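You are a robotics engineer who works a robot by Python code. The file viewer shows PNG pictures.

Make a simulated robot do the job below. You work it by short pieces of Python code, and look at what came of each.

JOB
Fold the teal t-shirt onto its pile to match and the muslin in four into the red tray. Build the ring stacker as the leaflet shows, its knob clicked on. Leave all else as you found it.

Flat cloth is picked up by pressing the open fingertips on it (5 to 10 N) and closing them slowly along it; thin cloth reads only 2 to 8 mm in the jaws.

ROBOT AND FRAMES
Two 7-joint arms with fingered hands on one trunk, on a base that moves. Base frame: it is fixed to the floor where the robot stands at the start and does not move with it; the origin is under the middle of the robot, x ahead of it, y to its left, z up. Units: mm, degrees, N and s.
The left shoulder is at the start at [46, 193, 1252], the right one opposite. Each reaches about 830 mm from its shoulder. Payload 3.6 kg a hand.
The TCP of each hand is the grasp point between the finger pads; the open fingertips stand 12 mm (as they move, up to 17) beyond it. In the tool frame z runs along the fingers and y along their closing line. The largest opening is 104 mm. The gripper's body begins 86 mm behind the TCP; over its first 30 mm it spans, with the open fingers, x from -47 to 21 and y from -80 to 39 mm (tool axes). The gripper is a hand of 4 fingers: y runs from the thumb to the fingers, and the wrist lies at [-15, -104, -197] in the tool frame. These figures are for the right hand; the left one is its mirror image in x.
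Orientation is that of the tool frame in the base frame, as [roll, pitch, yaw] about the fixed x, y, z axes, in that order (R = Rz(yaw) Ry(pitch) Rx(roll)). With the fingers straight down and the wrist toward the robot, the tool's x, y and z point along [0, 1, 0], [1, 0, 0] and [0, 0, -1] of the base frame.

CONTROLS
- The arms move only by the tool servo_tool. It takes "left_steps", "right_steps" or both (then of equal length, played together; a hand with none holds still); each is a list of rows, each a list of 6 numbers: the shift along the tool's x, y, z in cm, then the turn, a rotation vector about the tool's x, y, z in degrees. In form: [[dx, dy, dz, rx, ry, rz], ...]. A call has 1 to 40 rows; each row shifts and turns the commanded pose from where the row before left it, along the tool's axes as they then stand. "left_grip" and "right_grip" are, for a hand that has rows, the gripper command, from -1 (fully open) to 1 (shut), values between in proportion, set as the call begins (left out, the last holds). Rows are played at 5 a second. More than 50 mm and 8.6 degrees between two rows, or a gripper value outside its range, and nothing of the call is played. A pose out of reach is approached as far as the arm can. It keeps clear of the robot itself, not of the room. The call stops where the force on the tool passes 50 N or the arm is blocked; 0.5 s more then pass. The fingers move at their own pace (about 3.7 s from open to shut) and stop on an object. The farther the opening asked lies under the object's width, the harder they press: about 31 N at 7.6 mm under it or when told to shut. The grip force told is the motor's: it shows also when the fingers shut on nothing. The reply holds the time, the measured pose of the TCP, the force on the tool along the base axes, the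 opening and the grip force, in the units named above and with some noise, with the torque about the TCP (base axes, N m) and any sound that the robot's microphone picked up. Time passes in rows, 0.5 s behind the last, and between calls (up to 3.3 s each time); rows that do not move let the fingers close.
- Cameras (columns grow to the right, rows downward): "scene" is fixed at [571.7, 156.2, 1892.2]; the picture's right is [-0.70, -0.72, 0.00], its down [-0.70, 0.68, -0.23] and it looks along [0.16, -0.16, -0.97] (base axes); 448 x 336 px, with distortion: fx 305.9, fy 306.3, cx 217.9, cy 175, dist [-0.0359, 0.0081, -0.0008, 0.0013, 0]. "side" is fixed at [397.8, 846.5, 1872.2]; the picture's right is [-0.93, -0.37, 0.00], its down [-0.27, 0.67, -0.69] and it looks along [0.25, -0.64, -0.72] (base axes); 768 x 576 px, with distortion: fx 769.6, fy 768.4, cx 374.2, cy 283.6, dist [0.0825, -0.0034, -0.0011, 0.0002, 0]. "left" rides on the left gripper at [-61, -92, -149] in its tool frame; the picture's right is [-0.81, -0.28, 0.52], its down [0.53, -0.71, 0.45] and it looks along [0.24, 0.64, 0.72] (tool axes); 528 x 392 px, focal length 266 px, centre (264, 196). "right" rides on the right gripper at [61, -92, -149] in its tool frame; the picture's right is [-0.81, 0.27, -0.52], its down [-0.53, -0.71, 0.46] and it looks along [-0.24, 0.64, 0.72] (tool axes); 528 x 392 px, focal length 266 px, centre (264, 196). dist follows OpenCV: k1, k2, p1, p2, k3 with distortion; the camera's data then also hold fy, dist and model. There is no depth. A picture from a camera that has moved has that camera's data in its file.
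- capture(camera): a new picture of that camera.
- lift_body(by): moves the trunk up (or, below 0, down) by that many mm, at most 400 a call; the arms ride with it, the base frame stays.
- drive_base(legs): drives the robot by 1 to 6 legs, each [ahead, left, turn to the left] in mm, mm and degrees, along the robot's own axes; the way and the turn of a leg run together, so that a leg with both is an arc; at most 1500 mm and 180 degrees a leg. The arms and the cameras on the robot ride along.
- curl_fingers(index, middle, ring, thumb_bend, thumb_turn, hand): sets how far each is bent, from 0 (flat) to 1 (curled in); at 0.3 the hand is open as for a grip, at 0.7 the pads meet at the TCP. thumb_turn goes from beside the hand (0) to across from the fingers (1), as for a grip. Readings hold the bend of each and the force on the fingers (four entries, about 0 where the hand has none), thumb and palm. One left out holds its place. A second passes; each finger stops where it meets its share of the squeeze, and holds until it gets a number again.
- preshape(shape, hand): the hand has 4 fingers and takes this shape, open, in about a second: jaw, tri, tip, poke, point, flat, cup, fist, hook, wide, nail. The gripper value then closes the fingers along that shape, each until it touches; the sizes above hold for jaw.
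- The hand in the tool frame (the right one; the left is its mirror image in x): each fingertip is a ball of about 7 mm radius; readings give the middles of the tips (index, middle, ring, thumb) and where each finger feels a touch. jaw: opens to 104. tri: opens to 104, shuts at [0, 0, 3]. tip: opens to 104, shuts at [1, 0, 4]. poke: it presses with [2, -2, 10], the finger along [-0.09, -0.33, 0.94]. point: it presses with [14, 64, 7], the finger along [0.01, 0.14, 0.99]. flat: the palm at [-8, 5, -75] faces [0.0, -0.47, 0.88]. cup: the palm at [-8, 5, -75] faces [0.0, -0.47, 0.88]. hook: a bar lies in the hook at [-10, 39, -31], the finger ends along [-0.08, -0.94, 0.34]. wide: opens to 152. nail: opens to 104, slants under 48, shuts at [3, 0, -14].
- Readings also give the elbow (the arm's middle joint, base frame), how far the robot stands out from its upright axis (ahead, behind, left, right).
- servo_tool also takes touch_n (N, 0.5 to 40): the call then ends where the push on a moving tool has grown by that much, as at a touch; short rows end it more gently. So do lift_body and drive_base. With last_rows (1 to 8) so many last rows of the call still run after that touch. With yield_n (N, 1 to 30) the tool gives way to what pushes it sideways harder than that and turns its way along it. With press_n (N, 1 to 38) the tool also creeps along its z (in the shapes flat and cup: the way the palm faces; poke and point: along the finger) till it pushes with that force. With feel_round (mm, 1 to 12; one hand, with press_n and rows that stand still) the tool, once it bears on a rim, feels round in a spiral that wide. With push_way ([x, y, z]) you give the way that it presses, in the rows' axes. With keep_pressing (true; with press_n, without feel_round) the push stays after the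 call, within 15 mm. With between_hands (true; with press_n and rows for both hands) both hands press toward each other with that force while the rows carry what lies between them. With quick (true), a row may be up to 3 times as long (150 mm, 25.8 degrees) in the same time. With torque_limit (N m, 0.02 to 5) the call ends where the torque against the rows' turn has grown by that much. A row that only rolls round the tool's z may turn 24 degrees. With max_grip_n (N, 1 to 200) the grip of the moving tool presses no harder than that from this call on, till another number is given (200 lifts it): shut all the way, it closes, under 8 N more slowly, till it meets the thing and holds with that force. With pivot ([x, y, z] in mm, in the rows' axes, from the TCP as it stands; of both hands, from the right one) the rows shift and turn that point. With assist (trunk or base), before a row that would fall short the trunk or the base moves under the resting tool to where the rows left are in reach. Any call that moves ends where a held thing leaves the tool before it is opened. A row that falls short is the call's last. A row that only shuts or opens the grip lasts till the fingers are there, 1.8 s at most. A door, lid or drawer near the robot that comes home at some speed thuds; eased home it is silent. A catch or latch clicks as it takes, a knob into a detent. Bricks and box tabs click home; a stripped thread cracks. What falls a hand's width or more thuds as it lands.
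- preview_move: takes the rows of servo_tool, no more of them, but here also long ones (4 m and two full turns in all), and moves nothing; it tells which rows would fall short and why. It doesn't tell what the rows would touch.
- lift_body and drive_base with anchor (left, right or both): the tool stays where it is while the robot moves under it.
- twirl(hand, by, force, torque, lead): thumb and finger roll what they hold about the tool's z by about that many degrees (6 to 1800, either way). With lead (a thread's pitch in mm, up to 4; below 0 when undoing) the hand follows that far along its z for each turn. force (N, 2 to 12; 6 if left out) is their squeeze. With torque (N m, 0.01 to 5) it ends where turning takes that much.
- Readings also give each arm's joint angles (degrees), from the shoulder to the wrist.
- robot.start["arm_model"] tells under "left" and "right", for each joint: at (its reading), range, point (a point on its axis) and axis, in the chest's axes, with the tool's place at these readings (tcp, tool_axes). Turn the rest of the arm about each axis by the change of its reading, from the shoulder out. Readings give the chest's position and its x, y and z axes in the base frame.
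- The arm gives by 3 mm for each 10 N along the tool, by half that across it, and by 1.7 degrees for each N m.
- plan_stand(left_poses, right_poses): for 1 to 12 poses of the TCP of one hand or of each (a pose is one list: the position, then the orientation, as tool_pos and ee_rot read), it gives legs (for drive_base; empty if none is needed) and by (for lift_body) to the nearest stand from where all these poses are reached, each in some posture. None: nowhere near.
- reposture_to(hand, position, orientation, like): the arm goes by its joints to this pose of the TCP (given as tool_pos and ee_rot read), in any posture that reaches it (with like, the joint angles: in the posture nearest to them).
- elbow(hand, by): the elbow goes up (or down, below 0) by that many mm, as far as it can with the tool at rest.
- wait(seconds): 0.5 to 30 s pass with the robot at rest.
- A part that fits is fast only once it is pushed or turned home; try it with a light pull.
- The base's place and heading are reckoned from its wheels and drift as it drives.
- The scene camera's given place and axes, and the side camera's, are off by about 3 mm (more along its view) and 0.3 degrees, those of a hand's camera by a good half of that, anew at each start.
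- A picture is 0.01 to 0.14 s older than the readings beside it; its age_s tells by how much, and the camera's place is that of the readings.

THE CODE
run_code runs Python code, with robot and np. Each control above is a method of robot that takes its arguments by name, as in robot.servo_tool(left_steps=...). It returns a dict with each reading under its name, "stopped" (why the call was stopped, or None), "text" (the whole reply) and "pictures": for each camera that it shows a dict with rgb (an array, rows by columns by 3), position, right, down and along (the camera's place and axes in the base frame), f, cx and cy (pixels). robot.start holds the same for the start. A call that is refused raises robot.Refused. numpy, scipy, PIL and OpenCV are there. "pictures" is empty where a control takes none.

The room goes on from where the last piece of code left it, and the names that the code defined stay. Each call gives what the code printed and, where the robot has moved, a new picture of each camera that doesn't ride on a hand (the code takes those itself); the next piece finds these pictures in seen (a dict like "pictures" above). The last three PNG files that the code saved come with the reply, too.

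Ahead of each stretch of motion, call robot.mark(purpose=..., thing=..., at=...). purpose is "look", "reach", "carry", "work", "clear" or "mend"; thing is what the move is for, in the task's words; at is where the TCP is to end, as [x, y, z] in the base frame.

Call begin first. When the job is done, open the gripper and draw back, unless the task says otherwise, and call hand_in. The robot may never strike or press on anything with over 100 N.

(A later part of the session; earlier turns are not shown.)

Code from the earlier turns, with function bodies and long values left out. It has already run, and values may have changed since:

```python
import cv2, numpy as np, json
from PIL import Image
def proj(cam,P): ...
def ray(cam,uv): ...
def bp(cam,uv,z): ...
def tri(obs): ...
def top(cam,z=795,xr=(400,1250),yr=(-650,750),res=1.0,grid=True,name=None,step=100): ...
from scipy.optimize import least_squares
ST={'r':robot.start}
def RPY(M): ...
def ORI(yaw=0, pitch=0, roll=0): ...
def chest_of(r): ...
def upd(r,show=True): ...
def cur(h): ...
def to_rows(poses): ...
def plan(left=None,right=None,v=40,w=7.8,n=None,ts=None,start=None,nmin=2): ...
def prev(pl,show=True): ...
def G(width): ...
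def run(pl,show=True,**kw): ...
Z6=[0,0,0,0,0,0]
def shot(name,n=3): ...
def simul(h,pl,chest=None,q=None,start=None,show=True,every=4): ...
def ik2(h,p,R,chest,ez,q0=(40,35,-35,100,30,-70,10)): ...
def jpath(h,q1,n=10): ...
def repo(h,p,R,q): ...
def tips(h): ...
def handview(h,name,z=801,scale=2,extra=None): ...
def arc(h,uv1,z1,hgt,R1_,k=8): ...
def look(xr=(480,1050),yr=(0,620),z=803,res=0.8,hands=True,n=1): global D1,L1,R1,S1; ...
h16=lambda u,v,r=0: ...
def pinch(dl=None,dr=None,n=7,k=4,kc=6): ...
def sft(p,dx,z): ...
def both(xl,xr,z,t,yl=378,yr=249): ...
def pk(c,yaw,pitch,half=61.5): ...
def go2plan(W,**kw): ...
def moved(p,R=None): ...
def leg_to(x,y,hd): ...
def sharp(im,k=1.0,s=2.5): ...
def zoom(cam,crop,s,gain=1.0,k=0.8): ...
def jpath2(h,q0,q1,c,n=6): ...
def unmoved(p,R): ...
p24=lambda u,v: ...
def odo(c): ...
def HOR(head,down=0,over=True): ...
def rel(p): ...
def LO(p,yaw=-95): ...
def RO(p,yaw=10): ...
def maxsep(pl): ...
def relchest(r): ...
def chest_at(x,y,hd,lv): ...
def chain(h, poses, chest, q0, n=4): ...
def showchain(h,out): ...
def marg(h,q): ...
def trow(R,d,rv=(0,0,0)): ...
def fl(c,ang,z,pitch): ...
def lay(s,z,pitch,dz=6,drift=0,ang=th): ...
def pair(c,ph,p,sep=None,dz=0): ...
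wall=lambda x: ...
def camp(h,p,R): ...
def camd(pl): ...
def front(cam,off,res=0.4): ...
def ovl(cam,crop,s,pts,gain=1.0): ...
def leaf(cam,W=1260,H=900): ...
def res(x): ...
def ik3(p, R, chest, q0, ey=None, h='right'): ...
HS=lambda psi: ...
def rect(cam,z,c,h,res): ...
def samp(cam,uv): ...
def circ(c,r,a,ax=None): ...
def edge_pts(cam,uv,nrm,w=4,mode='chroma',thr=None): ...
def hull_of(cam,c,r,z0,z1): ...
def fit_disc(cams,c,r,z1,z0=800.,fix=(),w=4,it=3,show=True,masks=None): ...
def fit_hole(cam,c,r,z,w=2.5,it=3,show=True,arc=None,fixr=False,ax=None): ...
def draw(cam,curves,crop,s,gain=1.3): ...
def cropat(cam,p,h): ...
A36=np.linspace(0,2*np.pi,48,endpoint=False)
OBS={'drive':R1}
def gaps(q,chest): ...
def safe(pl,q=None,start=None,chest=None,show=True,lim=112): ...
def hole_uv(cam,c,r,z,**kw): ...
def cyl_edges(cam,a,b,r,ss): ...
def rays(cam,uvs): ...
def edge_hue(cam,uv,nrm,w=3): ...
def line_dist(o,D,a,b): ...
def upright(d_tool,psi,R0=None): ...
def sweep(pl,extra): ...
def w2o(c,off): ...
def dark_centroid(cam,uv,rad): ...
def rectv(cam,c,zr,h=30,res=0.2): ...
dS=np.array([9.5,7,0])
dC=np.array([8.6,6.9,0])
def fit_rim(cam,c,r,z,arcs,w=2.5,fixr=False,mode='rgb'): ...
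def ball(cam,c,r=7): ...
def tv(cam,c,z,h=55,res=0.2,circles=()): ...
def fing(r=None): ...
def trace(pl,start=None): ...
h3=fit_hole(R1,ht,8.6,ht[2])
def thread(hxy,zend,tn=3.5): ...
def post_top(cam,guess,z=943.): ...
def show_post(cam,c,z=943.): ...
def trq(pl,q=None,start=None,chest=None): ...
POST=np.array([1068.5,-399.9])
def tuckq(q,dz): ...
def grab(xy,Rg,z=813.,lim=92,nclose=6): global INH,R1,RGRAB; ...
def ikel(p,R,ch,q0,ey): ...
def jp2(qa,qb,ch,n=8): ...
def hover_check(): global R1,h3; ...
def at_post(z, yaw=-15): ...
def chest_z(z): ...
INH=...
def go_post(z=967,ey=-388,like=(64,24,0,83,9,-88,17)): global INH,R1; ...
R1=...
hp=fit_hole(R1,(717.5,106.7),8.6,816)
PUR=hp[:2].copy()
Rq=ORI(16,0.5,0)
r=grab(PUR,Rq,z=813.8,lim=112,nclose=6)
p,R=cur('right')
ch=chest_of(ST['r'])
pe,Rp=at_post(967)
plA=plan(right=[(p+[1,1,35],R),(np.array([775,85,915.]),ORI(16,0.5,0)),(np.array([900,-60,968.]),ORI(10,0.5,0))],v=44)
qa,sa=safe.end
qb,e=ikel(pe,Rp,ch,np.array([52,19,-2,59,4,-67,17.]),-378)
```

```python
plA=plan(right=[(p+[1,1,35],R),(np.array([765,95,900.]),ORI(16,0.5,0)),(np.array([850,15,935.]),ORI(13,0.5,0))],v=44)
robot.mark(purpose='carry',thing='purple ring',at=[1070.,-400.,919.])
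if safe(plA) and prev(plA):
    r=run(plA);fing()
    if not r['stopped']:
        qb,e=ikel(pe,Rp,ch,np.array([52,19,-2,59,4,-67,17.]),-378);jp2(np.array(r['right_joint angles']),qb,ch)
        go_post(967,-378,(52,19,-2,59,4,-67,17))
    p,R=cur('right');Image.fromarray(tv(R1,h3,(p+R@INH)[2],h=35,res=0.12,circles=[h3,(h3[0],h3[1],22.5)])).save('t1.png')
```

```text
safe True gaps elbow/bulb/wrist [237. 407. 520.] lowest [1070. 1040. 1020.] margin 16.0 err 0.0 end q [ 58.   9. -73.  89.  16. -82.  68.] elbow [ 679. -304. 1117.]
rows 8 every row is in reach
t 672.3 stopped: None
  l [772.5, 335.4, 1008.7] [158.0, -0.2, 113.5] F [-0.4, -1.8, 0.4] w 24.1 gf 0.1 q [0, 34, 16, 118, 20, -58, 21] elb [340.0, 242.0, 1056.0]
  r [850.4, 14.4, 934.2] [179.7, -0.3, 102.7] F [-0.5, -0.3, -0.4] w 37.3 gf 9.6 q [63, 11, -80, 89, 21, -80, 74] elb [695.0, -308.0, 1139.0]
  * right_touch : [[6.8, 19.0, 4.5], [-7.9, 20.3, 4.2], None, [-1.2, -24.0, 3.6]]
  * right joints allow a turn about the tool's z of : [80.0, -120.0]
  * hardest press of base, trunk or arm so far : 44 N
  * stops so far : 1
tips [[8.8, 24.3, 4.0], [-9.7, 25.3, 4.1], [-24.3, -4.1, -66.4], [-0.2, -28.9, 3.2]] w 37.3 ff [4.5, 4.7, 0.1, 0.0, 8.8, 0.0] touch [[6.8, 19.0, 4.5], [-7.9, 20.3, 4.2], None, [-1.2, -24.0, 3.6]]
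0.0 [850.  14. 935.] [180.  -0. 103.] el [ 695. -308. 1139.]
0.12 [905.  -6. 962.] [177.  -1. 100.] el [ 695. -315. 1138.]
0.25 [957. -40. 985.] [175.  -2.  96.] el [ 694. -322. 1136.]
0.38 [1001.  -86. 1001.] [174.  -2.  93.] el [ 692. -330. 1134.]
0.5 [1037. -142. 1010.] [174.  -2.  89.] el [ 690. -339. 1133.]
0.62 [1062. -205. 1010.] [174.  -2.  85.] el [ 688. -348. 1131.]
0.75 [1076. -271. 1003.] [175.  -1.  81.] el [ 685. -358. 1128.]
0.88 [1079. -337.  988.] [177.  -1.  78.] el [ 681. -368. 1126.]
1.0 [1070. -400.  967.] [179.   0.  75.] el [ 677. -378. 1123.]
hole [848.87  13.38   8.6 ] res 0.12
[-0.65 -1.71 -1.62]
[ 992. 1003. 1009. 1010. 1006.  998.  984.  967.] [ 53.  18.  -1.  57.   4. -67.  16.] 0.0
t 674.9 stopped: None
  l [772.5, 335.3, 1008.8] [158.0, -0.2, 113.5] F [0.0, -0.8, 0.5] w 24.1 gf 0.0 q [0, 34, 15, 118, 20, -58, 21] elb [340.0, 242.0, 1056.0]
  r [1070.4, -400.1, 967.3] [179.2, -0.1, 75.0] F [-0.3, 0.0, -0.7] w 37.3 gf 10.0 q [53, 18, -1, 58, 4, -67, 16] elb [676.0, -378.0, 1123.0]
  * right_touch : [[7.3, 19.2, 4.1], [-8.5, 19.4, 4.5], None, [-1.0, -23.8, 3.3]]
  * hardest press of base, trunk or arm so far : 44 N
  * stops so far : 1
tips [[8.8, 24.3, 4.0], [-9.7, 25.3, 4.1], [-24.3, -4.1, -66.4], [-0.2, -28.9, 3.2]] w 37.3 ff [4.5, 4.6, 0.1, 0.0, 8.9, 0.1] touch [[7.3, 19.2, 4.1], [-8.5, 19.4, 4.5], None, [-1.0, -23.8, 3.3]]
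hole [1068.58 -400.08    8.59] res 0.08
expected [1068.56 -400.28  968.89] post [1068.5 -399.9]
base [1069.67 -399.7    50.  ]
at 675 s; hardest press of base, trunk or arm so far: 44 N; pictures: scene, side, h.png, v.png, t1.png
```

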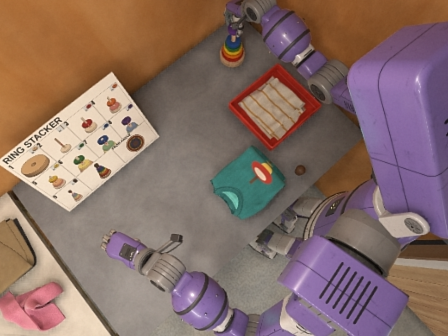

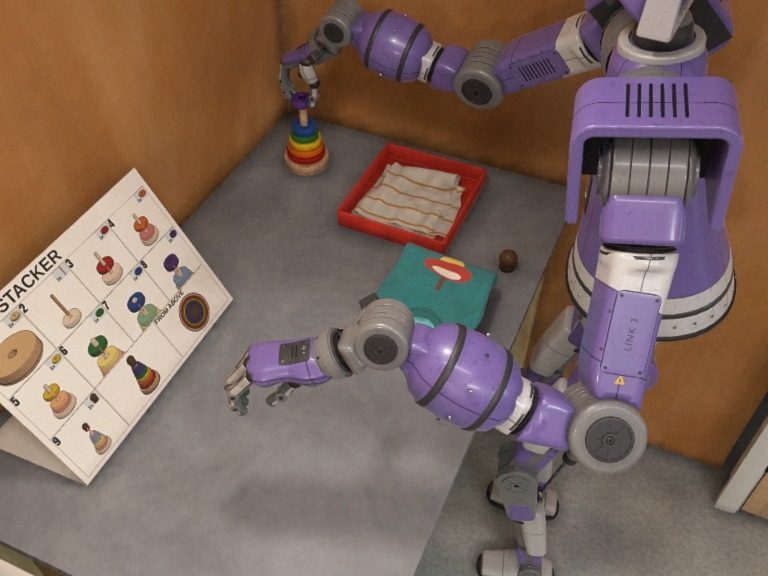

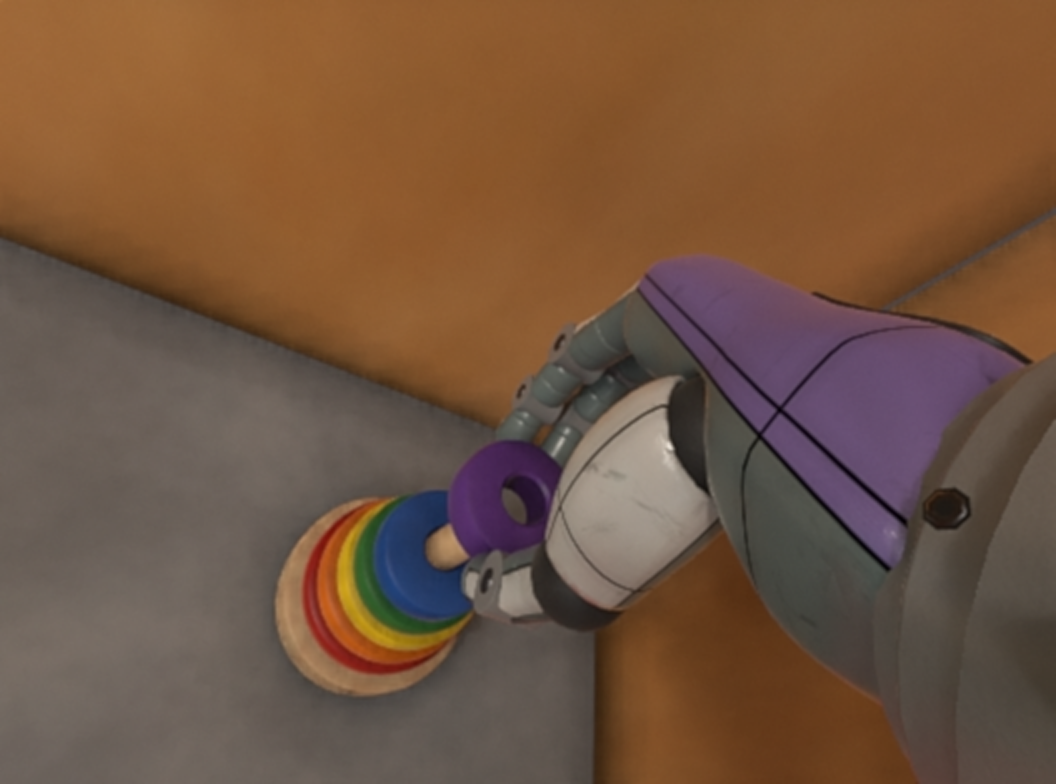

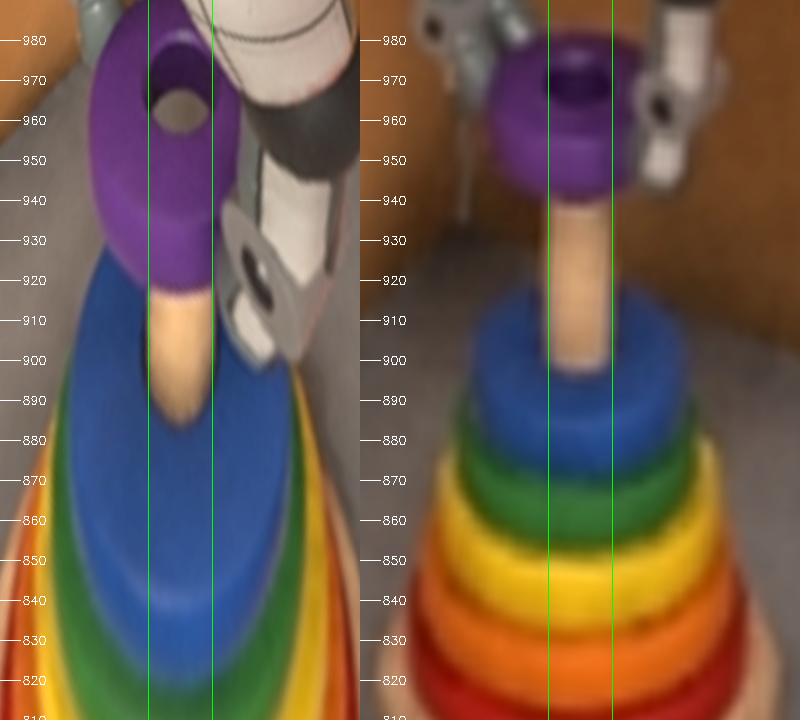

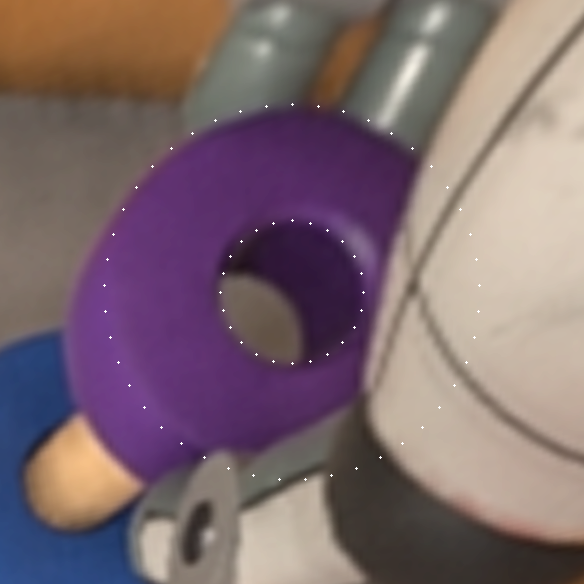

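```python
r=thread(h3[:2],918.8,tn=3.0)
R1=shot('right',3)
Image.fromarray(cv2.resize(R1['rgb'],None,fx=2,fy=2,interpolation=cv2.INTER_CUBIC)).save('h.png')
D1=shot('side',10);S1=shot('scene',8);Do=w2o(D1,dS);So=w2o(S1,dC)
cA,cB=OBS['org_hover'],OBS['org_grab']
def fit_ball(cams,c,r,arcs,it=3,w=3):
    x=np.r_[c,r].astype(float)
    for k in range(it):
        E=[]
        for cam,arc in zip(cams,arcs):
            v=x[:3]-cam['position'];L=np.linalg.norm(v);a=np.linspace(0,2*np.pi,90,endpoint=False)
            C=circ(x[:3]-v/L*x[3]**2/L,x[3]*np.sqrt(1-x[3]**2/L**2),a,v);uv=proj(cam,C);c2=proj(cam,x[None,:3])[0];n=uv-c2;n/=np.linalg.norm(n,axis=1)[:,None]
            an=np.degrees(np.arctan2(-n[:,1],n[:,0]));ok=((an-arc[0])%360)<(arc[1]-arc[0])
            e,g=edge_pts(cam,uv[ok],n[ok],w if k==0 else 1.5,'rgb');E.append(np.array([ray(cam,q)[0] for q in e]))
        def f(y): return np.concatenate([np.linalg.norm(np.cross(y[:3]-cam['position'],d),axis=1)-y[3] for cam,d in zip(cams,E)])
        s=least_squares(f,x,loss='cauchy',f_scale=0.3);x=s.x
    print('ball',x.round(2),np.median(abs(s.fun)).round(2));return x
c0,_=tri([(cA,(110.5,248)),(cB,(116,198))]);print(c0)
kb=fit_ball([cA,cB],c0,18,[(-20,200),(-20,200)])
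ims=[]
for c in (cA,cB,Do):
    a,e=rectv(c,kb[:2],(780,870),h=35,res=0.12);ims.append(np.clip(a.astype(float)*1.5,0,255).astype(np.uint8));print((kb[:3]-c['position']).round())
Image.fromarray(np.hstack(ims)).save('v.png')
Image.fromarray(np.hstack([zoom(cB,(66,150,166,256),8,2.0,0.6),cv2.resize(zoom(OBS['grn_hover'],(176,4,216,46),16,1.1,0.6),(808,848))])).save('z.png')
```

```text
safe True gaps elbow/bulb/wrist [163. 165. 166.] lowest [1118. 1116. 1114.] margin 25.0 err 0.0 end q [ 52.  17.  -1.  50.   3. -58.  16.] elbow [ 674. -373. 1118.]
t 677.8 stopped: None
  l [772.5, 335.3, 1008.7] [158.1, -0.2, 113.5] F [-0.3, -1.0, 0.6] w 24.1 gf 0.1 q [0, 34, 15, 118, 20, -58, 21] elb [340.0, 242.0, 1056.0]
  r [1070.0, -399.5, 918.3] [179.2, 0.0, 75.0] F [-0.2, 0.0, -0.5] w 36.5 gf 10.5 q [52, 17, -1, 50, 3, -58, 16] elb [673.0, -373.0, 1117.0]
  * right_touch : [[7.0, 19.4, 3.7], [-8.6, 20.1, 4.1], None, [-1.1, -24.0, 2.1]]
  * right joints allow a turn about the tool's z of : [40.0, -40.0]
  * hardest press of base, trunk or arm so far : 44 N
  * stops so far : 1
tips [[8.8, 24.3, 4.0], [-9.7, 25.3, 4.1], [-24.3, -4.1, -66.4], [-0.2, -28.9, 3.2]] w 36.5 ff [4.8, 5.0, 0.1, 0.0, 9.6, 0.0] touch [[7.0, 19.4, 3.7], [-8.6, 20.1, 4.1], None, [-1.1, -24.0, 2.1]]
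[ 558.7 -241.6  825. ]
ball [ 558.58 -242.36  826.49   17.92] 0.13
[  62.    3. -176.]
[  73.    8. -134.]
[  153. -1096. -1047.]
at 678 s; hardest press of base, trunk or arm so far: 44 N; pictures: scene, side, h.png, v.png, z.png
```

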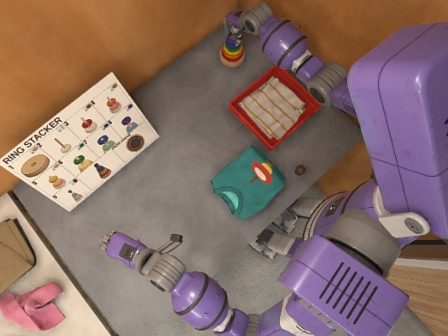

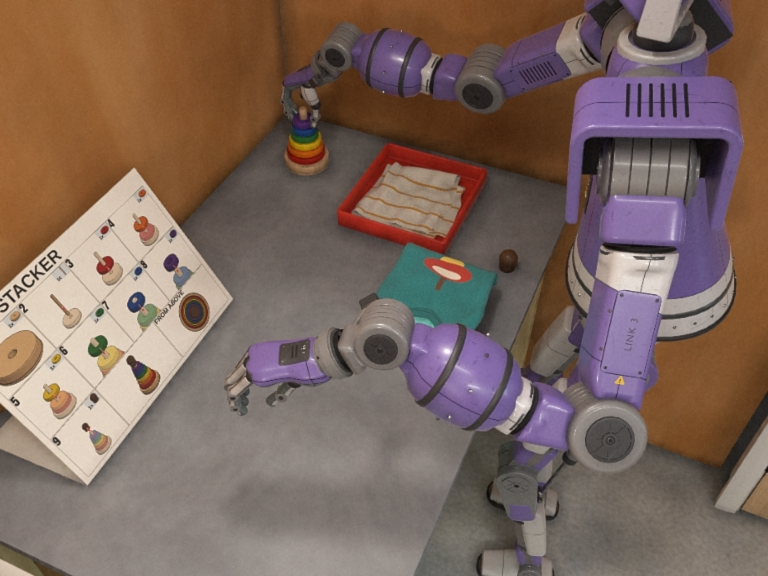

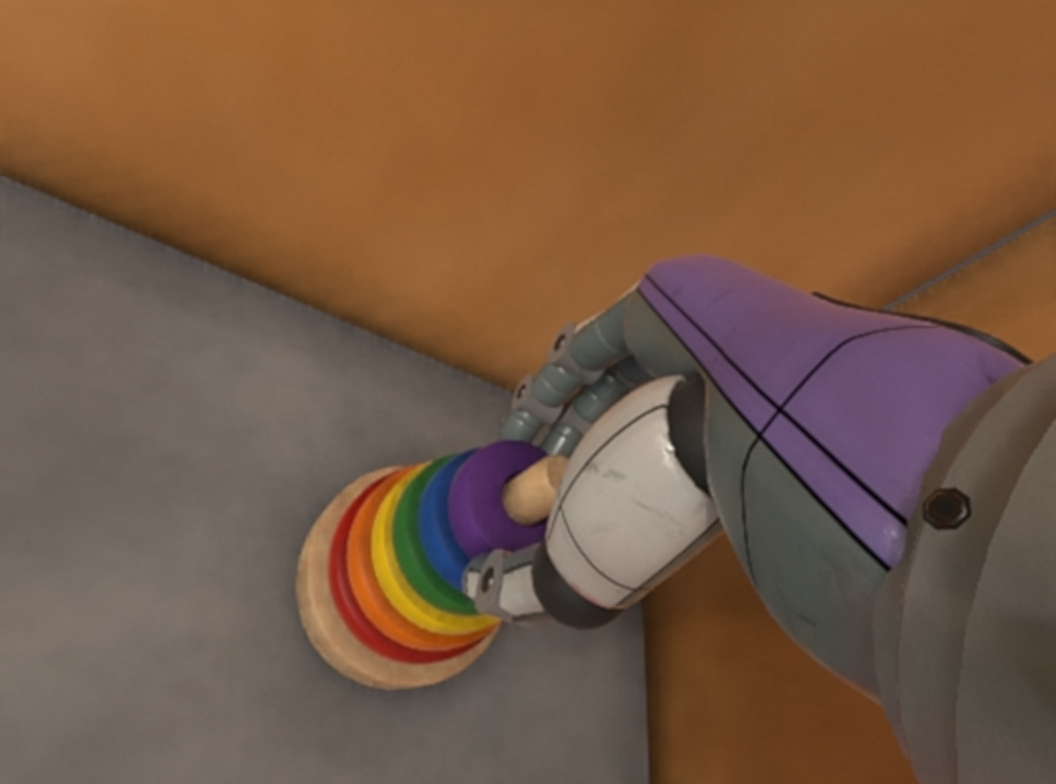

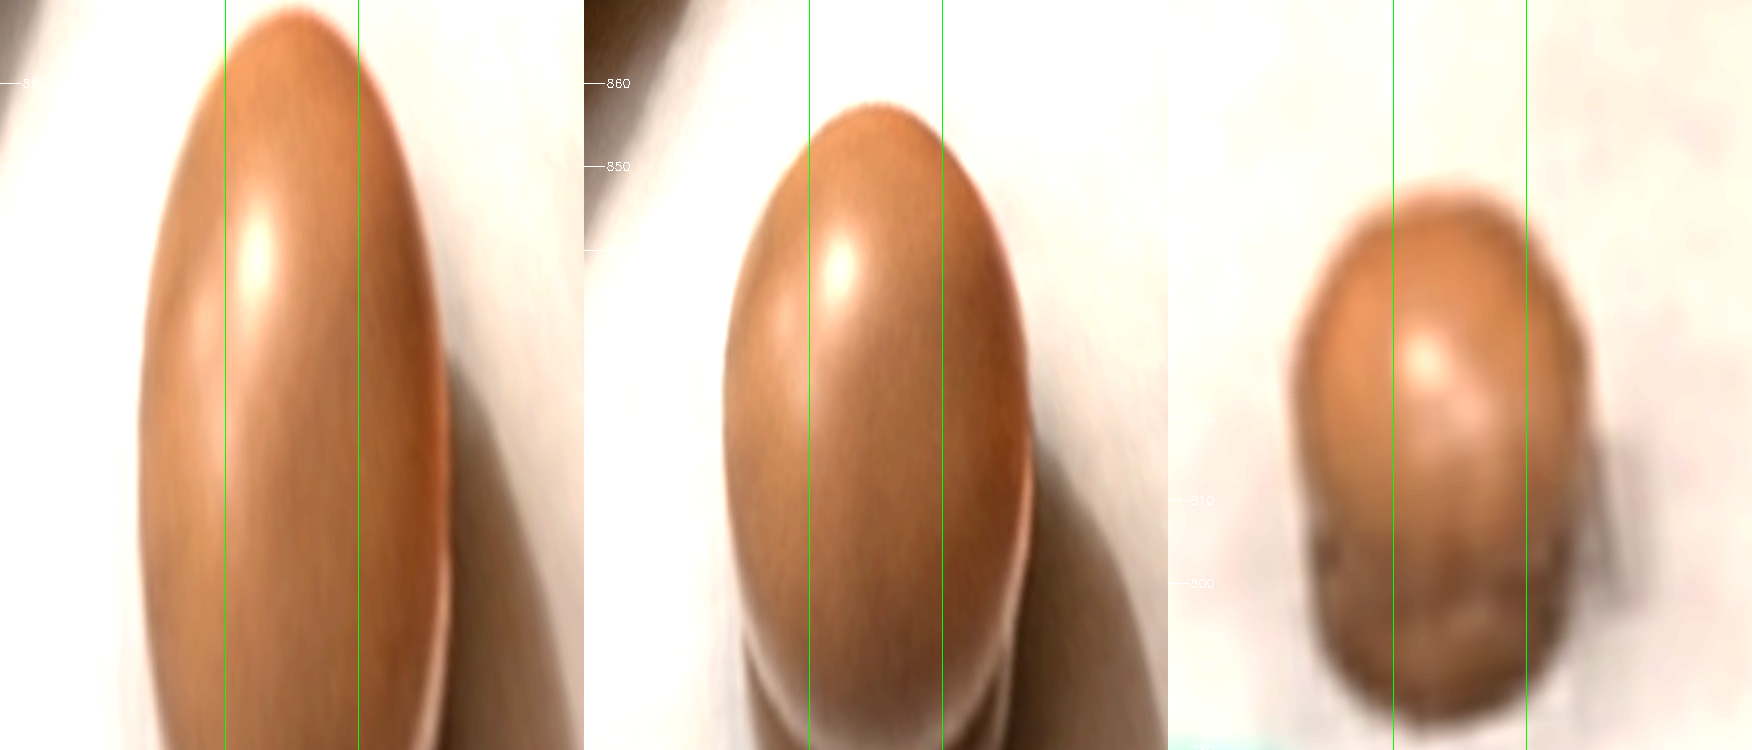

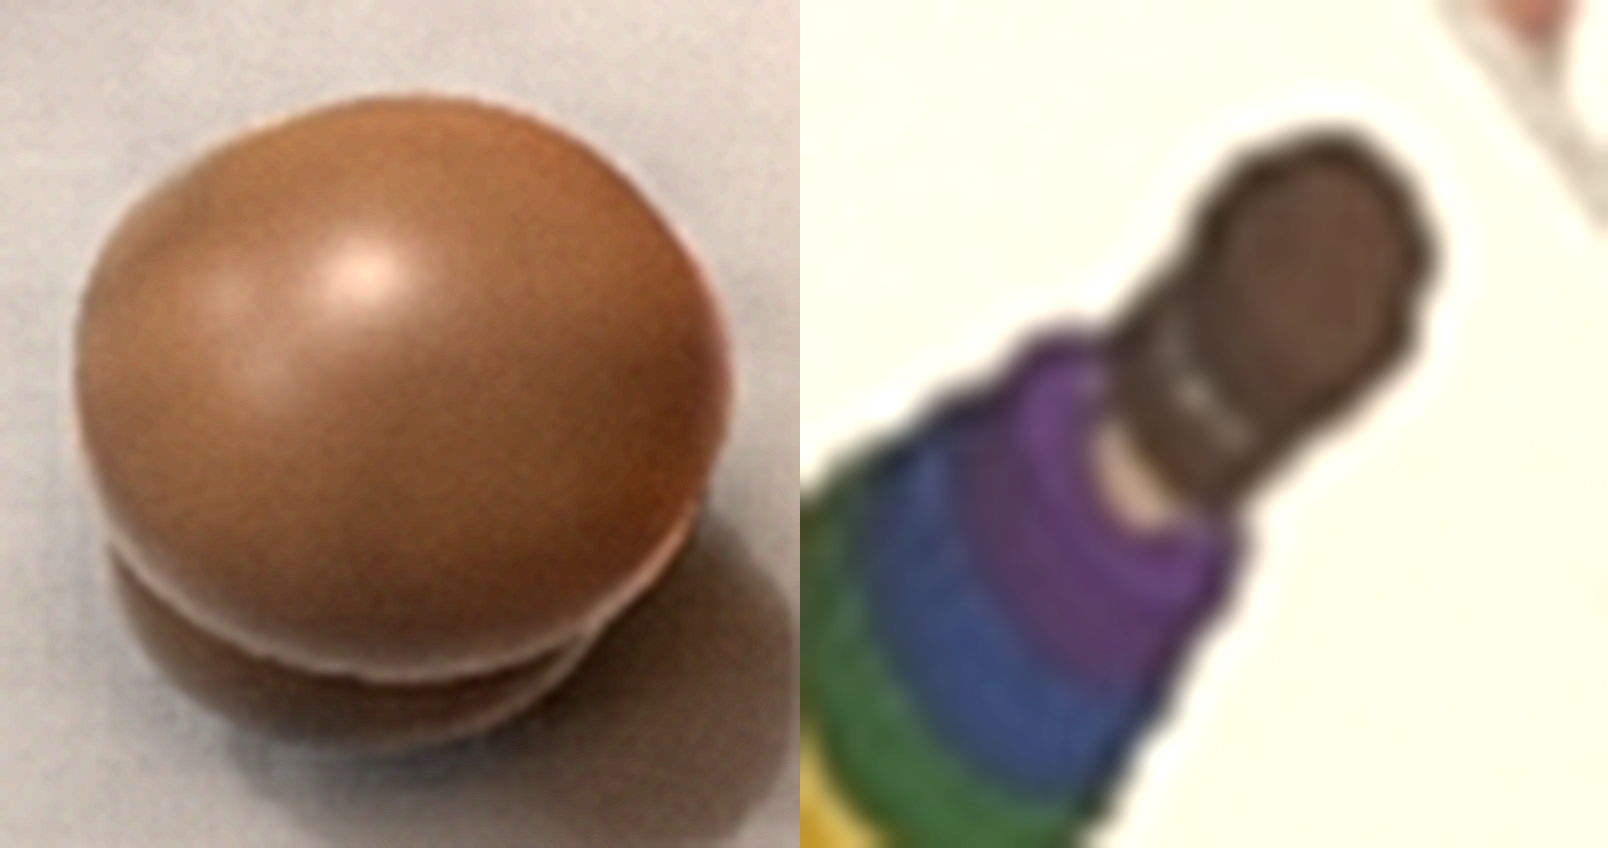

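```python
KB=np.array([558.6,-242.4,825.5]);ch=chest_of(ST['r'])
for yaw in (-15,0,10,20,30,45):
    Rk=ORI(yaw,0.5,0)
    ps=[[float(v) for v in np.r_[KB[:2],z,RPY(Rk)]] for z in (829,858)]
    a=robot.plan_stand(right_poses=ps)
    o=[]
    for z in (829,860):
        q,e=ikel(np.r_[KB[:2],z],Rk,ch,np.array([-50,5,0,135,0,-40,20.]),-390);o.append(f"z{z} e{e:.1f} q{q.round().astype(int)}")
    print(yaw,{k:v for k,v in a.items() if k in('legs','by')} if a else a,o)
Image.fromarray(np.hstack([top(c,z=860,xr=(480,800),yr=(-400,-80),res=0.5,step=50) for c in (So,OBS['org_hover'])])).save('t1.png')
```

```text
-15 {'legs': [[-75.0, 0.0, 0.0]], 'by': 0.0} ['z829 e0.0 q[-43   9 -24 132 -45 -60  59]', 'z860 e0.0 q[-44   9 -25 138 -45 -64  56]']
0 {'legs': [[-75.0, 0.0, 0.0]], 'by': 0.0} ['z829 e0.0 q[-46   8 -17 133 -32 -48  38]', 'z860 e0.0 q[-48   8 -18 140 -31 -52  35]']
10 {'legs': [[-75.0, 0.0, 0.0]], 'by': 0.0} ['z829 e0.0 q[-47   8 -13 134 -18 -43  20]', 'z860 e0.0 q[-49   8 -13 140 -18 -47  18]']
20 {'legs': [[-75.0, 0.0, 0.0]], 'by': 0.0} ['z829 e0.0 q[-47   7  -8 134  -3 -41   0]', 'z860 e0.0 q[-49   7  -8 141  -3 -46   0]']
30 {'legs': [[0.0, 75.0, 0.0]], 'by': 0.0} ['z829 e0.0 q[-46   7  -4 134  12 -44 -19]', 'z860 e0.0 q[-48   7  -4 141  11 -49 -18]']
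45 {'legs': [], 'by': 0.0} ['z829 e0.0 q[-43   7   1 133  29 -52 -42]', 'z860 e0.0 q[-45   7   2 140  28 -57 -39]']
at 678 s; hardest press of base, trunk or arm so far: 44 N; pictures: scene, side, t1.png
```

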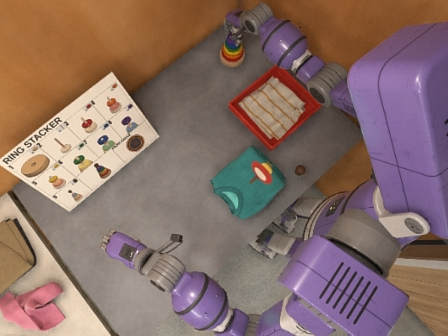

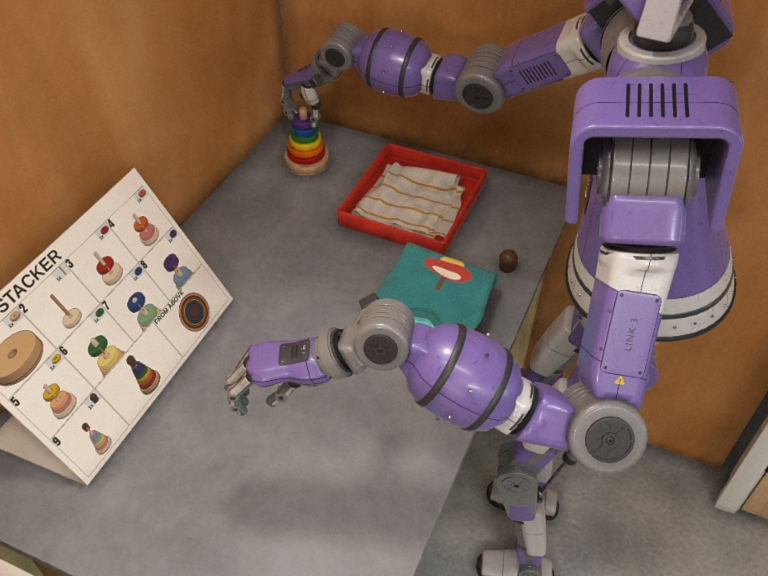

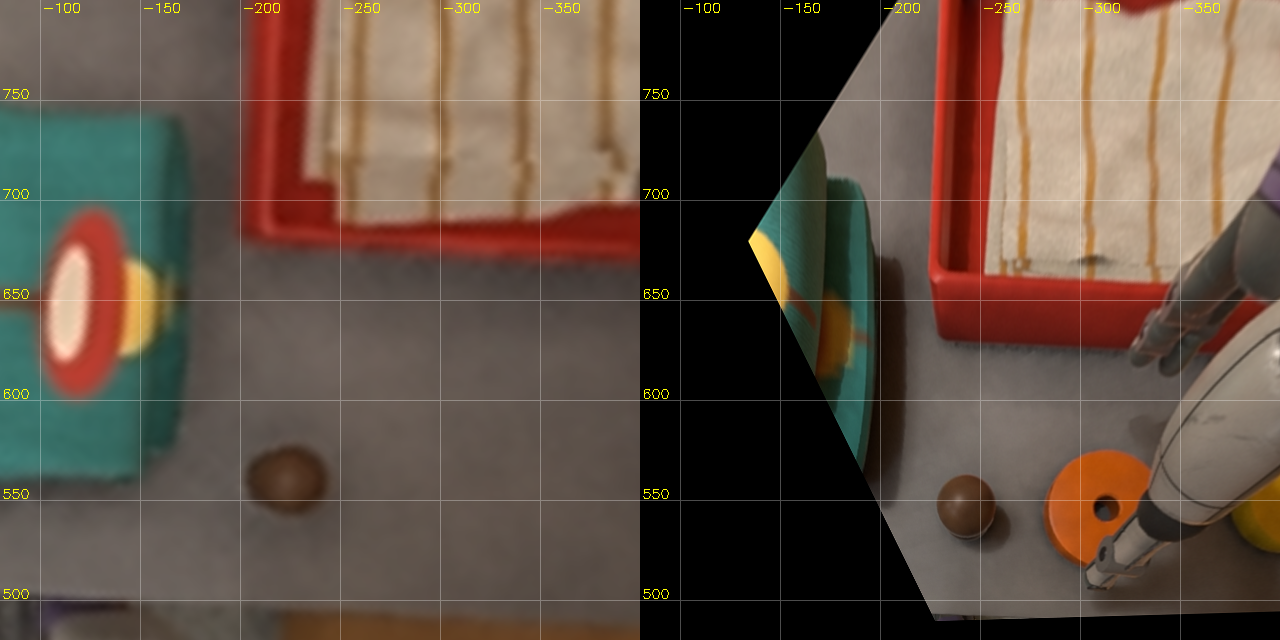

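```python
p,R=cur('right');Rk=ORI(52,0.5,0);PH=np.array([566,-248,861.])
for yaw in (40,52,60):
    a=robot.plan_stand(right_poses=[[float(v) for v in np.r_[KB[:2],z,RPY(ORI(yaw,0.5,0))]] for z in (829,862)]);print(yaw,{k:v for k,v in a.items() if k in('legs','by')})
plA=plan(right=[(p+[0,0,28],R),(p+[-4,1,52],R),(np.array([1000,-375,980.]),ORI(-10,0.5,0)),(np.array([765,-280,935.]),ORI(18,0.5,0))],v=44)
trq(plA);safe(plA);qa,sa=safe.end;prev(plA)
qb,e=ikel(PH,Rk,ch,np.array([-45,7,2,140,28,-57,-39.]),-392);print(qb.round(),e);jp2(qa,qb,ch)
plB=plan(right=[(p+[0,0,28],R),(p+[-4,1,52],R),(np.array([1000,-375,980.]),ORI(-10,0.5,0)),(np.array([765,-275,925.]),ORI(18,0.5,0)),(np.array([640,-255,885.]),ORI(38,0.5,0)),(PH,Rk)],v=44)
trq(plB);prev(plB)
```

```text
40 {'legs': [[0.0, 75.0, 0.0]], 'by': 0.0}
52 {'legs': [], 'by': 0.0}
60 {'legs': [], 'by': 0.0}
[1070. -400.  924.] e 0.0 q [ 52.  17.  -1.  51.   3. -59.  16.] el [ 673. -374. 1118.] g [167. 167. 167.]
[1070. -400.  939.] e 0.0 q [ 52.  18.  -1.  53.   4. -62.  16.] el [ 674. -375. 1119.] g [165. 166. 167.]
[1067. -399.  967.] e 0.0 q [ 52.  18.  -1.  59.   4. -68.  16.] el [ 674. -378. 1120.] g [162. 165. 167.]
[1046. -392.  977.] e 0.0 q [ 47.  19.  -0.  69.   6. -73.  15.] el [ 657. -384. 1102.] g [155. 164. 170.]
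[1005. -377.  980.] e 0.0 q [ 39.  19.   1.  83.   7. -80.  15.] el [ 627. -391. 1076.] g [148. 166. 178.]
[ 971. -364.  980.] e 0.0 q [ 33.  19.   1.  93.  10. -83.  13.] el [ 601. -397. 1059.] g [140. 165. 182.]
[ 938. -351.  978.] e 0.0 q [ 27.  20.   2. 102.  12. -85.  12.] el [ 576. -403. 1045.] g [133. 165. 186.]
[ 905. -338.  974.] e 0.0 q [ 22.  20.   2. 110.  15. -87.  11.] el [ 549. -409. 1034.] g [126. 165. 190.]
[ 872. -325.  969.] e 0.0 q [ 16.  20.   2. 117.  16. -87.  10.] el [ 522. -414. 1026.] g [120. 165. 195.]
[ 839. -312.  962.] e 0.0 q [ 10.  20.   2. 122.  18. -87.   9.] el [ 493. -418. 1020.] g [115. 166. 200.]
[ 807. -298.  952.] e 0.0 q [  5.  20.   1. 127.  18. -85.   8.] el [ 464. -422. 1017.] g [110. 167. 205.]
[ 784. -288.  943.] e 0.0 q [  0.  20.   0. 130.  18. -83.   7.] el [ 441. -425. 1016.] g [106. 168. 210.]
[ 770. -282.  937.] e 0.0 q [ -3.  20.  -0. 132.  18. -82.   6.] el [ 427. -426. 1017.] g [104. 169. 212.]
[ 765. -280.  935.] e 0.0 q [ -4.  20.  -0. 132.  18. -81.   6.] el [ 422. -427. 1017.] g [103. 169. 213.]
safe False gaps elbow/bulb/wrist [103. 164. 167.] lowest [1016. 1085. 1119.] margin 12.0 err 0.0 end q [ -4.  20.  -0. 132.  18. -81.   6.] elbow [ 422. -427. 1017.]
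rows 14 every row is in reach
[-41.   7.   5. 139.  35. -63. -47.] 4.460911548891411e-05
0.0 [ 765. -280.  935.] [180.  -0. 108.] el [ 422. -427. 1017.]
0.12 [ 739. -273.  918.] [-179.   -0.  114.] el [ 396. -423. 1018.]
0.25 [ 713. -266.  903.] [-179.   -0.  119.] el [ 371. -419. 1021.]
0.38 [ 687. -261.  891.] [-178.   -1.  124.] el [ 345. -415. 1026.]
0.5 [ 662. -256.  881.] [-179.   -1.  128.] el [ 320. -411. 1033.]
0.62 [ 637. -253.  873.] [-179.   -1.  132.] el [ 296. -406. 1043.]
0.75 [ 612. -250.  867.] [-179.   -1.  136.] el [ 272. -402. 1055.]
0.88 [ 589. -249.  863.] [-180.   -1.  139.] el [ 250. -397. 1069.]
1.0 [ 566. -248.  861.] [180.   0. 142.] el [ 229. -392. 1085.]
[1070. -400.  922.] e 0.0 q [ 52.  17.  -1.  51.   3. -59.  16.] el [ 673. -374. 1118.] g [167. 167. 167.]
[1070. -400.  934.] e 0.0 q [ 52.  17.  -1.  53.   3. -61.  16.] el [ 674. -375. 1118.] g [166. 166. 167.]
[1069. -399.  955.] e 0.0 q [ 52.  18.  -1.  56.   4. -65.  16.] el [ 674. -377. 1120.] g [163. 165. 167.]
[1061. -397.  973.] e 0.0 q [ 51.  18.  -0.  62.   5. -70.  15.] el [ 669. -381. 1115.] g [160. 164. 167.]
[1026. -385.  979.] e 0.0 q [ 43.  19.   0.  76.   7. -77.  15.] el [ 642. -388. 1088.] g [151. 165. 173.]
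[ 986. -369.  980.] e 0.0 q [ 36.  19.   1.  89.   9. -82.  14.] el [ 612. -394. 1065.] g [144. 166. 181.]
[ 950. -353.  976.] e 0.0 q [ 29.  19.   1.  99.  11. -84.  13.] el [ 584. -400. 1049.] g [137. 167. 187.]
[ 914. -336.  969.] e 0.0 q [ 23.  19.   1. 107.  13. -85.  12.] el [ 555. -404. 1035.] g [132. 170. 195.]
[ 879. -318.  960.] e 0.0 q [ 17.  19.   1. 114.  14. -86.  11.] el [ 525. -408. 1025.] g [127. 173. 203.]
[ 844. -302.  949.] e 0.0 q [ 11.  19.  -0. 120.  15. -85.  10.] el [ 493. -412. 1018.] g [121. 175. 211.]
[ 808. -288.  938.] e 0.0 q [  4.  19.  -1. 126.  16. -83.   8.] el [ 460. -417. 1015.] g [114. 175. 216.]
[ 772. -277.  927.] e 0.0 q [ -3.  20.  -2. 130.  17. -80.   7.] el [ 426. -424. 1016.] g [105. 173. 218.]
[ 735. -269.  916.] e 0.0 q [-10.  21.  -2. 134.  19. -76.   4.] el [ 392. -438. 1024.] g [ 90. 165. 215.]
[ 698. -263.  904.] e 0.0 q [-17.  23.  -3. 137.  21. -70.  -0.] el [ 359. -453. 1038.] g [ 74. 156. 211.]
[ 660. -257.  892.] e 0.0 q [-25.  26.  -4. 138.  22. -64.  -4.] el [ 330. -470. 1057.] g [ 56. 146. 206.]
[ 626. -253.  881.] e 0.0 q [-31.  28.  -5. 139.  24. -58.  -8.] el [ 309. -486. 1077.] g [ 39. 137. 202.]
[ 600. -251.  872.] e 0.0 q [-35.  31.  -7. 139.  25. -54. -12.] el [ 298. -499. 1094.] g [ 25. 129. 198.]
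[ 581. -249.  866.] e 0.0 q [-38.  33.  -8. 139.  25. -50. -15.] el [ 292. -509. 1105.] g [ 16. 123. 195.]
[ 570. -248.  862.] e 0.0 q [-40.  34.  -8. 139.  25. -48. -16.] el [ 290. -514. 1112.] g [ 10. 120. 194.]
[ 566. -248.  861.] e 0.0 q [-40.  34.  -9. 139.  26. -48. -17.] el [ 289. -516. 1115.] g [  8. 119. 193.]
rows 20 every row is in reach
at 678 s; hardest press of base, trunk or arm so far: 44 N; pictures: scene, side
```

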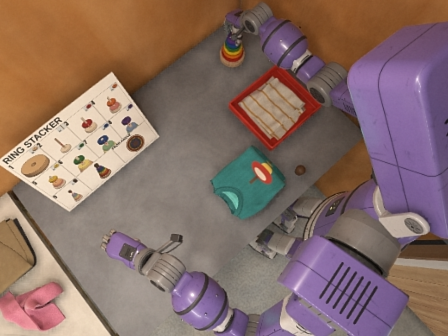

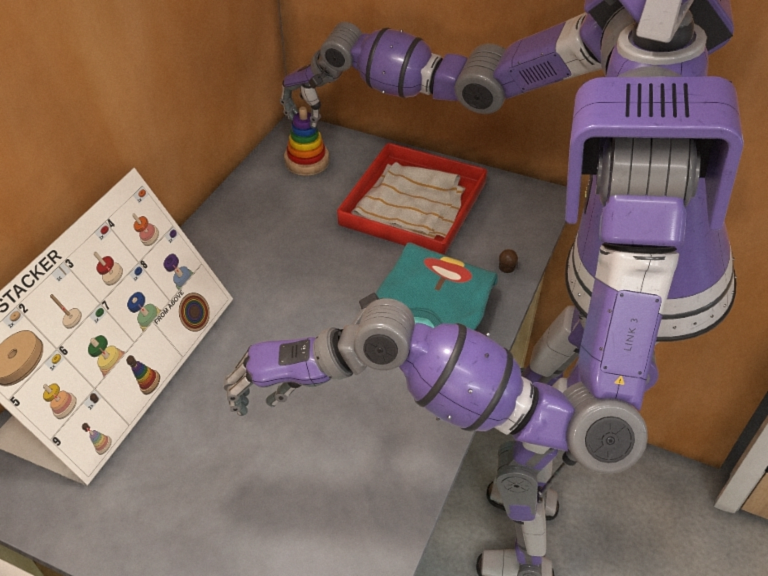

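```python
plA=plan(right=[(p+[0,0,28],R),(p+[-4,1,52],R),(np.array([1000,-375,980.]),ORI(-13,0.5,0)),(np.array([780,-300,945.]),ORI(0,0.5,0))],v=44)
if safe(plA) and prev(plA):
    robot.mark(purpose='clear',thing='purple ring',at=[1067.,-399.,970.])
    r=run({'right_steps':[Z6]*2},right_grip=G(62));fing()
    if r['right_gripper_width']>52:
        robot.mark(purpose='reach',thing='knob',at=[558.6,-242.4,829.])
        r=run(plA)
        R1=shot('right',3);OBS['w2']=R1
        ch=chest_of(ST['r']);qa=np.array(r['right_joint angles']);PH=np.array([564,-249,862.])
        qb,e=ikel(PH,Rk,ch,np.array([-41,7,5,139,35,-63,-47.]),-392);print(qb.round(),e);jp2(qa,qb,ch)
        Image.fromarray(cv2.resize(R1['rgb'],None,fx=2,fy=2,interpolation=cv2.INTER_CUBIC)).save('h.png')
        a,e_=rectv(R1,POST,(790,960),h=60,res=0.2);Image.fromarray(a).save('v.png')
```

```text
safe True gaps elbow/bulb/wrist [127. 165. 167.] lowest [1009. 1088. 1120.] margin 11.0 err 0.0 end q [ -1.  16.  -1. 133.   5. -87.  19.] elbow [ 432. -404. 1009.]
rows 12 every row is in reach
t 679.3 stopped: None
  l [772.5, 335.3, 1008.7] [158.1, -0.2, 113.5] F [-0.4, -1.1, 0.3] w 24.1 gf 0.1 q [0, 34, 15, 118, 20, -58, 21] elb [340.0, 242.0, 1056.0]
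  r [1070.2, -399.6, 918.7] [179.2, 0.0, 75.0] F [-0.3, -0.1, -0.2] w 62.6 gf 0.0 q [52, 17, -1, 50, 3, -58, 16] elb [673.0, -373.0, 1118.0]
  * left_mean force : [-0.28, -1.09, 0.37]
  * right_mean force : [-0.25, -0.08, -0.37]
  * right joints allow a turn about the tool's z of : [40.0, -40.0]
  * hardest press of base, trunk or arm so far : 44 N
  * stops so far : 1
tips [[9.3, 37.5, 3.9], [-7.9, 38.3, 4.4], [-25.8, -7.1, -56.3], [0.6, -38.7, 3.0]] w 62.6 ff [0.0, 0.1, 0.0, 0.0, 0.0, 0.0] touch [[7.0, 19.4, 3.7], [-8.6, 20.1, 4.1], None, [-1.1, -24.0, 2.1]]
t 682.1 stopped: None
  l [772.5, 335.3, 1008.7] [158.1, -0.2, 113.5] F [-0.2, -1.2, 0.2] w 24.1 gf 0.1 q [0, 34, 15, 118, 20, -58, 21] elb [340.0, 242.0, 1057.0]
  r [779.5, -300.0, 945.9] [179.5, 0.1, 89.8] F [-0.5, -0.2, -0.4] w 62.8 gf 0.0 q [-1, 15, -1, 133, 5, -88, 18] elb [432.0, -402.0, 1009.0]
  * right joints allow a turn about the tool's z of : [40.0, -240.0]
  * hardest press of base, trunk or arm so far : 44 N
  * stops so far : 1
[-42.   7.   5. 139.  35. -63. -48.] 3.2176520916620554e-06
0.0 [ 780. -300.  946.] [179.   0.  90.] el [ 432. -401. 1009.]
0.12 [ 752. -290.  925.] [-178.    1.   98.] el [ 404. -401. 1010.]
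0.25 [ 723. -282.  907.] [-177.    1.  106.] el [ 377. -400. 1014.]
0.38 [ 695. -274.  892.] [-176.    0.  114.] el [ 349. -399. 1020.]
0.5 [ 667. -267.  881.] [-176.   -0.  121.] el [ 323. -398. 1028.]
0.62 [ 639. -261.  872.] [-176.   -1.  127.] el [ 297. -397. 1040.]
0.75 [ 613. -256.  866.] [-178.   -1.  133.] el [ 272. -395. 1053.]
0.88 [ 588. -252.  863.] [-179.   -1.  138.] el [ 249. -394. 1069.]
1.0 [ 564. -249.  862.] [180.  -0. 142.] el [ 227. -392. 1087.]
at 682 s; hardest press of base, trunk or arm so far: 44 N; pictures: scene, side, h.png, v.png
```

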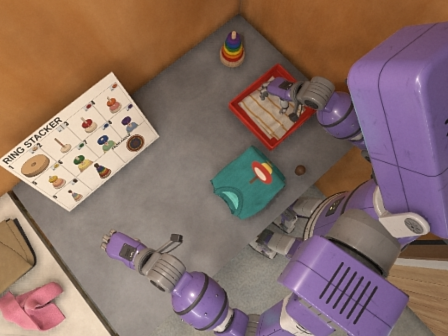

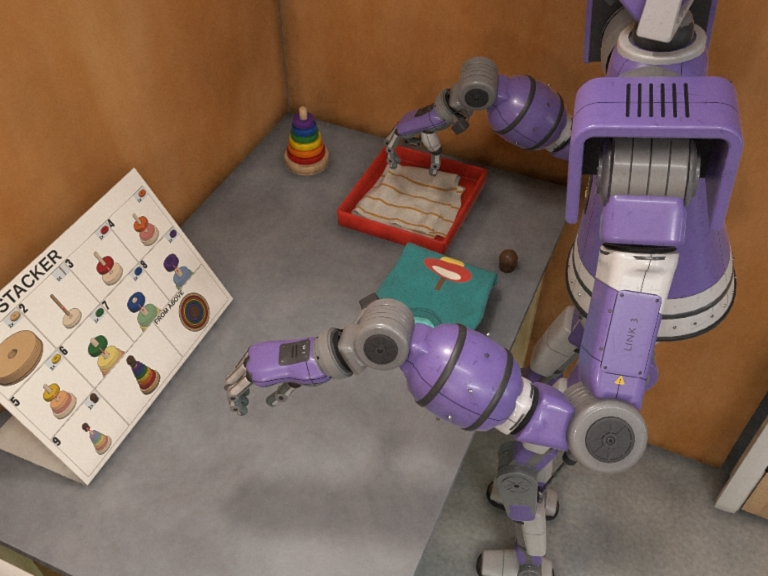

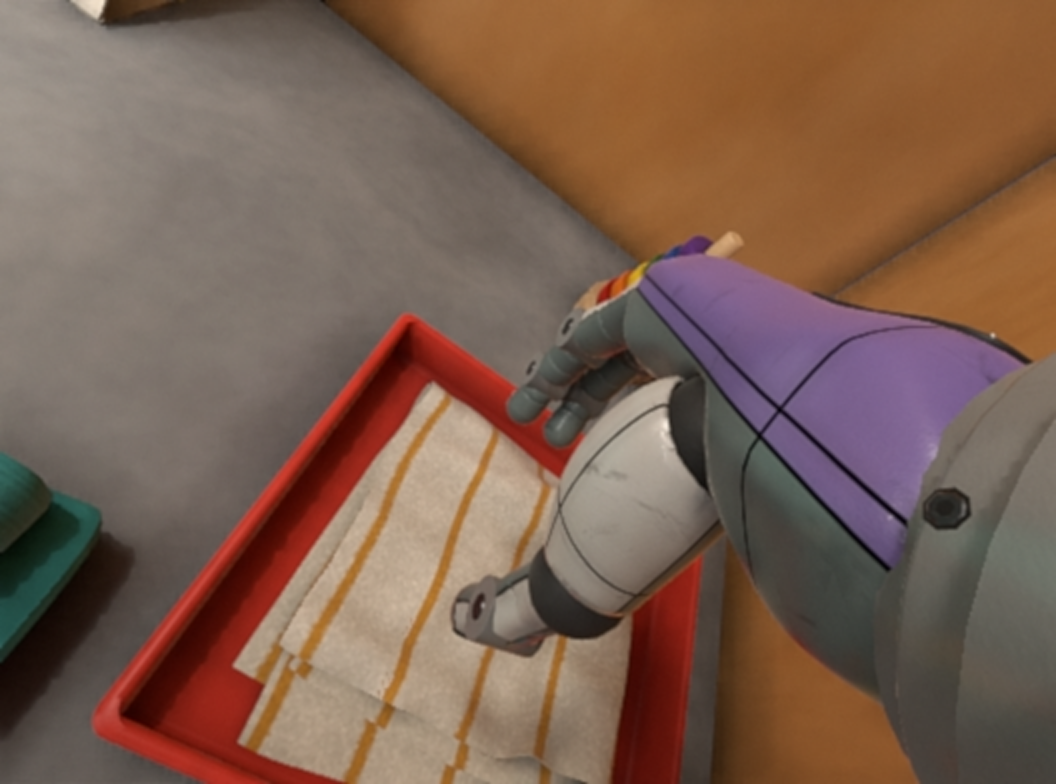

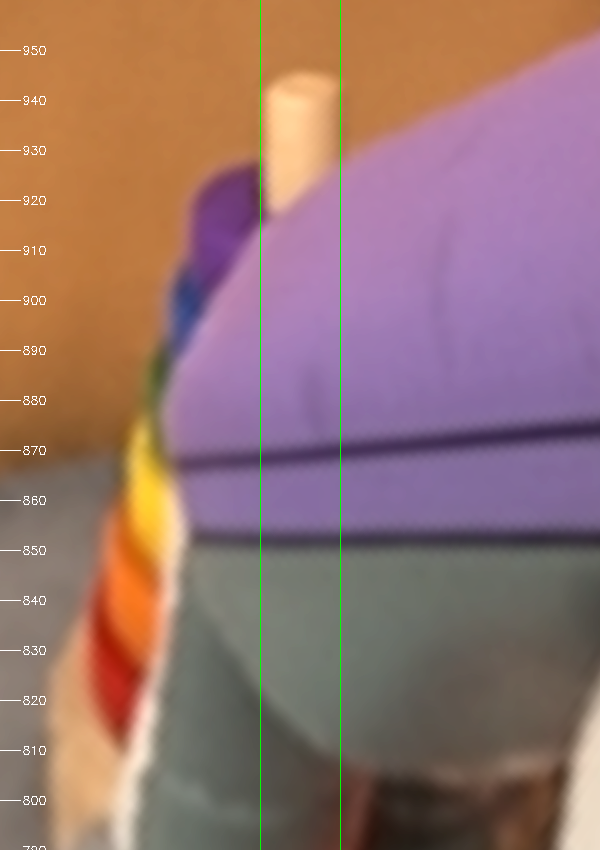

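```python
r=repo('right',PH,Rk,qb)
print(np.round(gaps(np.array(r['right_joint angles']),chest_of(r))[:3]))
R1=shot('right',4);OBS['knob_hover']=R1
Image.fromarray(cv2.resize(R1['rgb'],None,fx=2,fy=2,interpolation=cv2.INTER_CUBIC)).save('h.png')
cr=cropat(R1,KB,45)
Image.fromarray(draw(R1,[ball(R1,KB,18),circ([KB[0],KB[1],801],15.5,A36)],cr,9,1.6)).save('z.png')
```

```text
t 684.0 stopped: None
  l [772.5, 335.3, 1008.5] [158.1, -0.2, 113.5] F [-0.4, -0.9, 0.2] w 24.1 gf 0.1 q [0, 34, 15, 118, 20, -58, 21] elb [340.0, 242.0, 1057.0]
  r [564.0, -248.9, 862.5] [179.6, 0.2, 141.9] F [-0.3, -0.3, -0.3] w 62.8 gf 0.1 q [-42, 12, 3, 139, 34, -60, -42] elb [233.0, -418.0, 1091.0]
  * hardest press of base, trunk or arm so far : 44 N
  * stops so far : 1
[104. 157. 193.]
at 684 s; hardest press of base, trunk or arm so far: 44 N; pictures: scene, side, h.png, z.png
```

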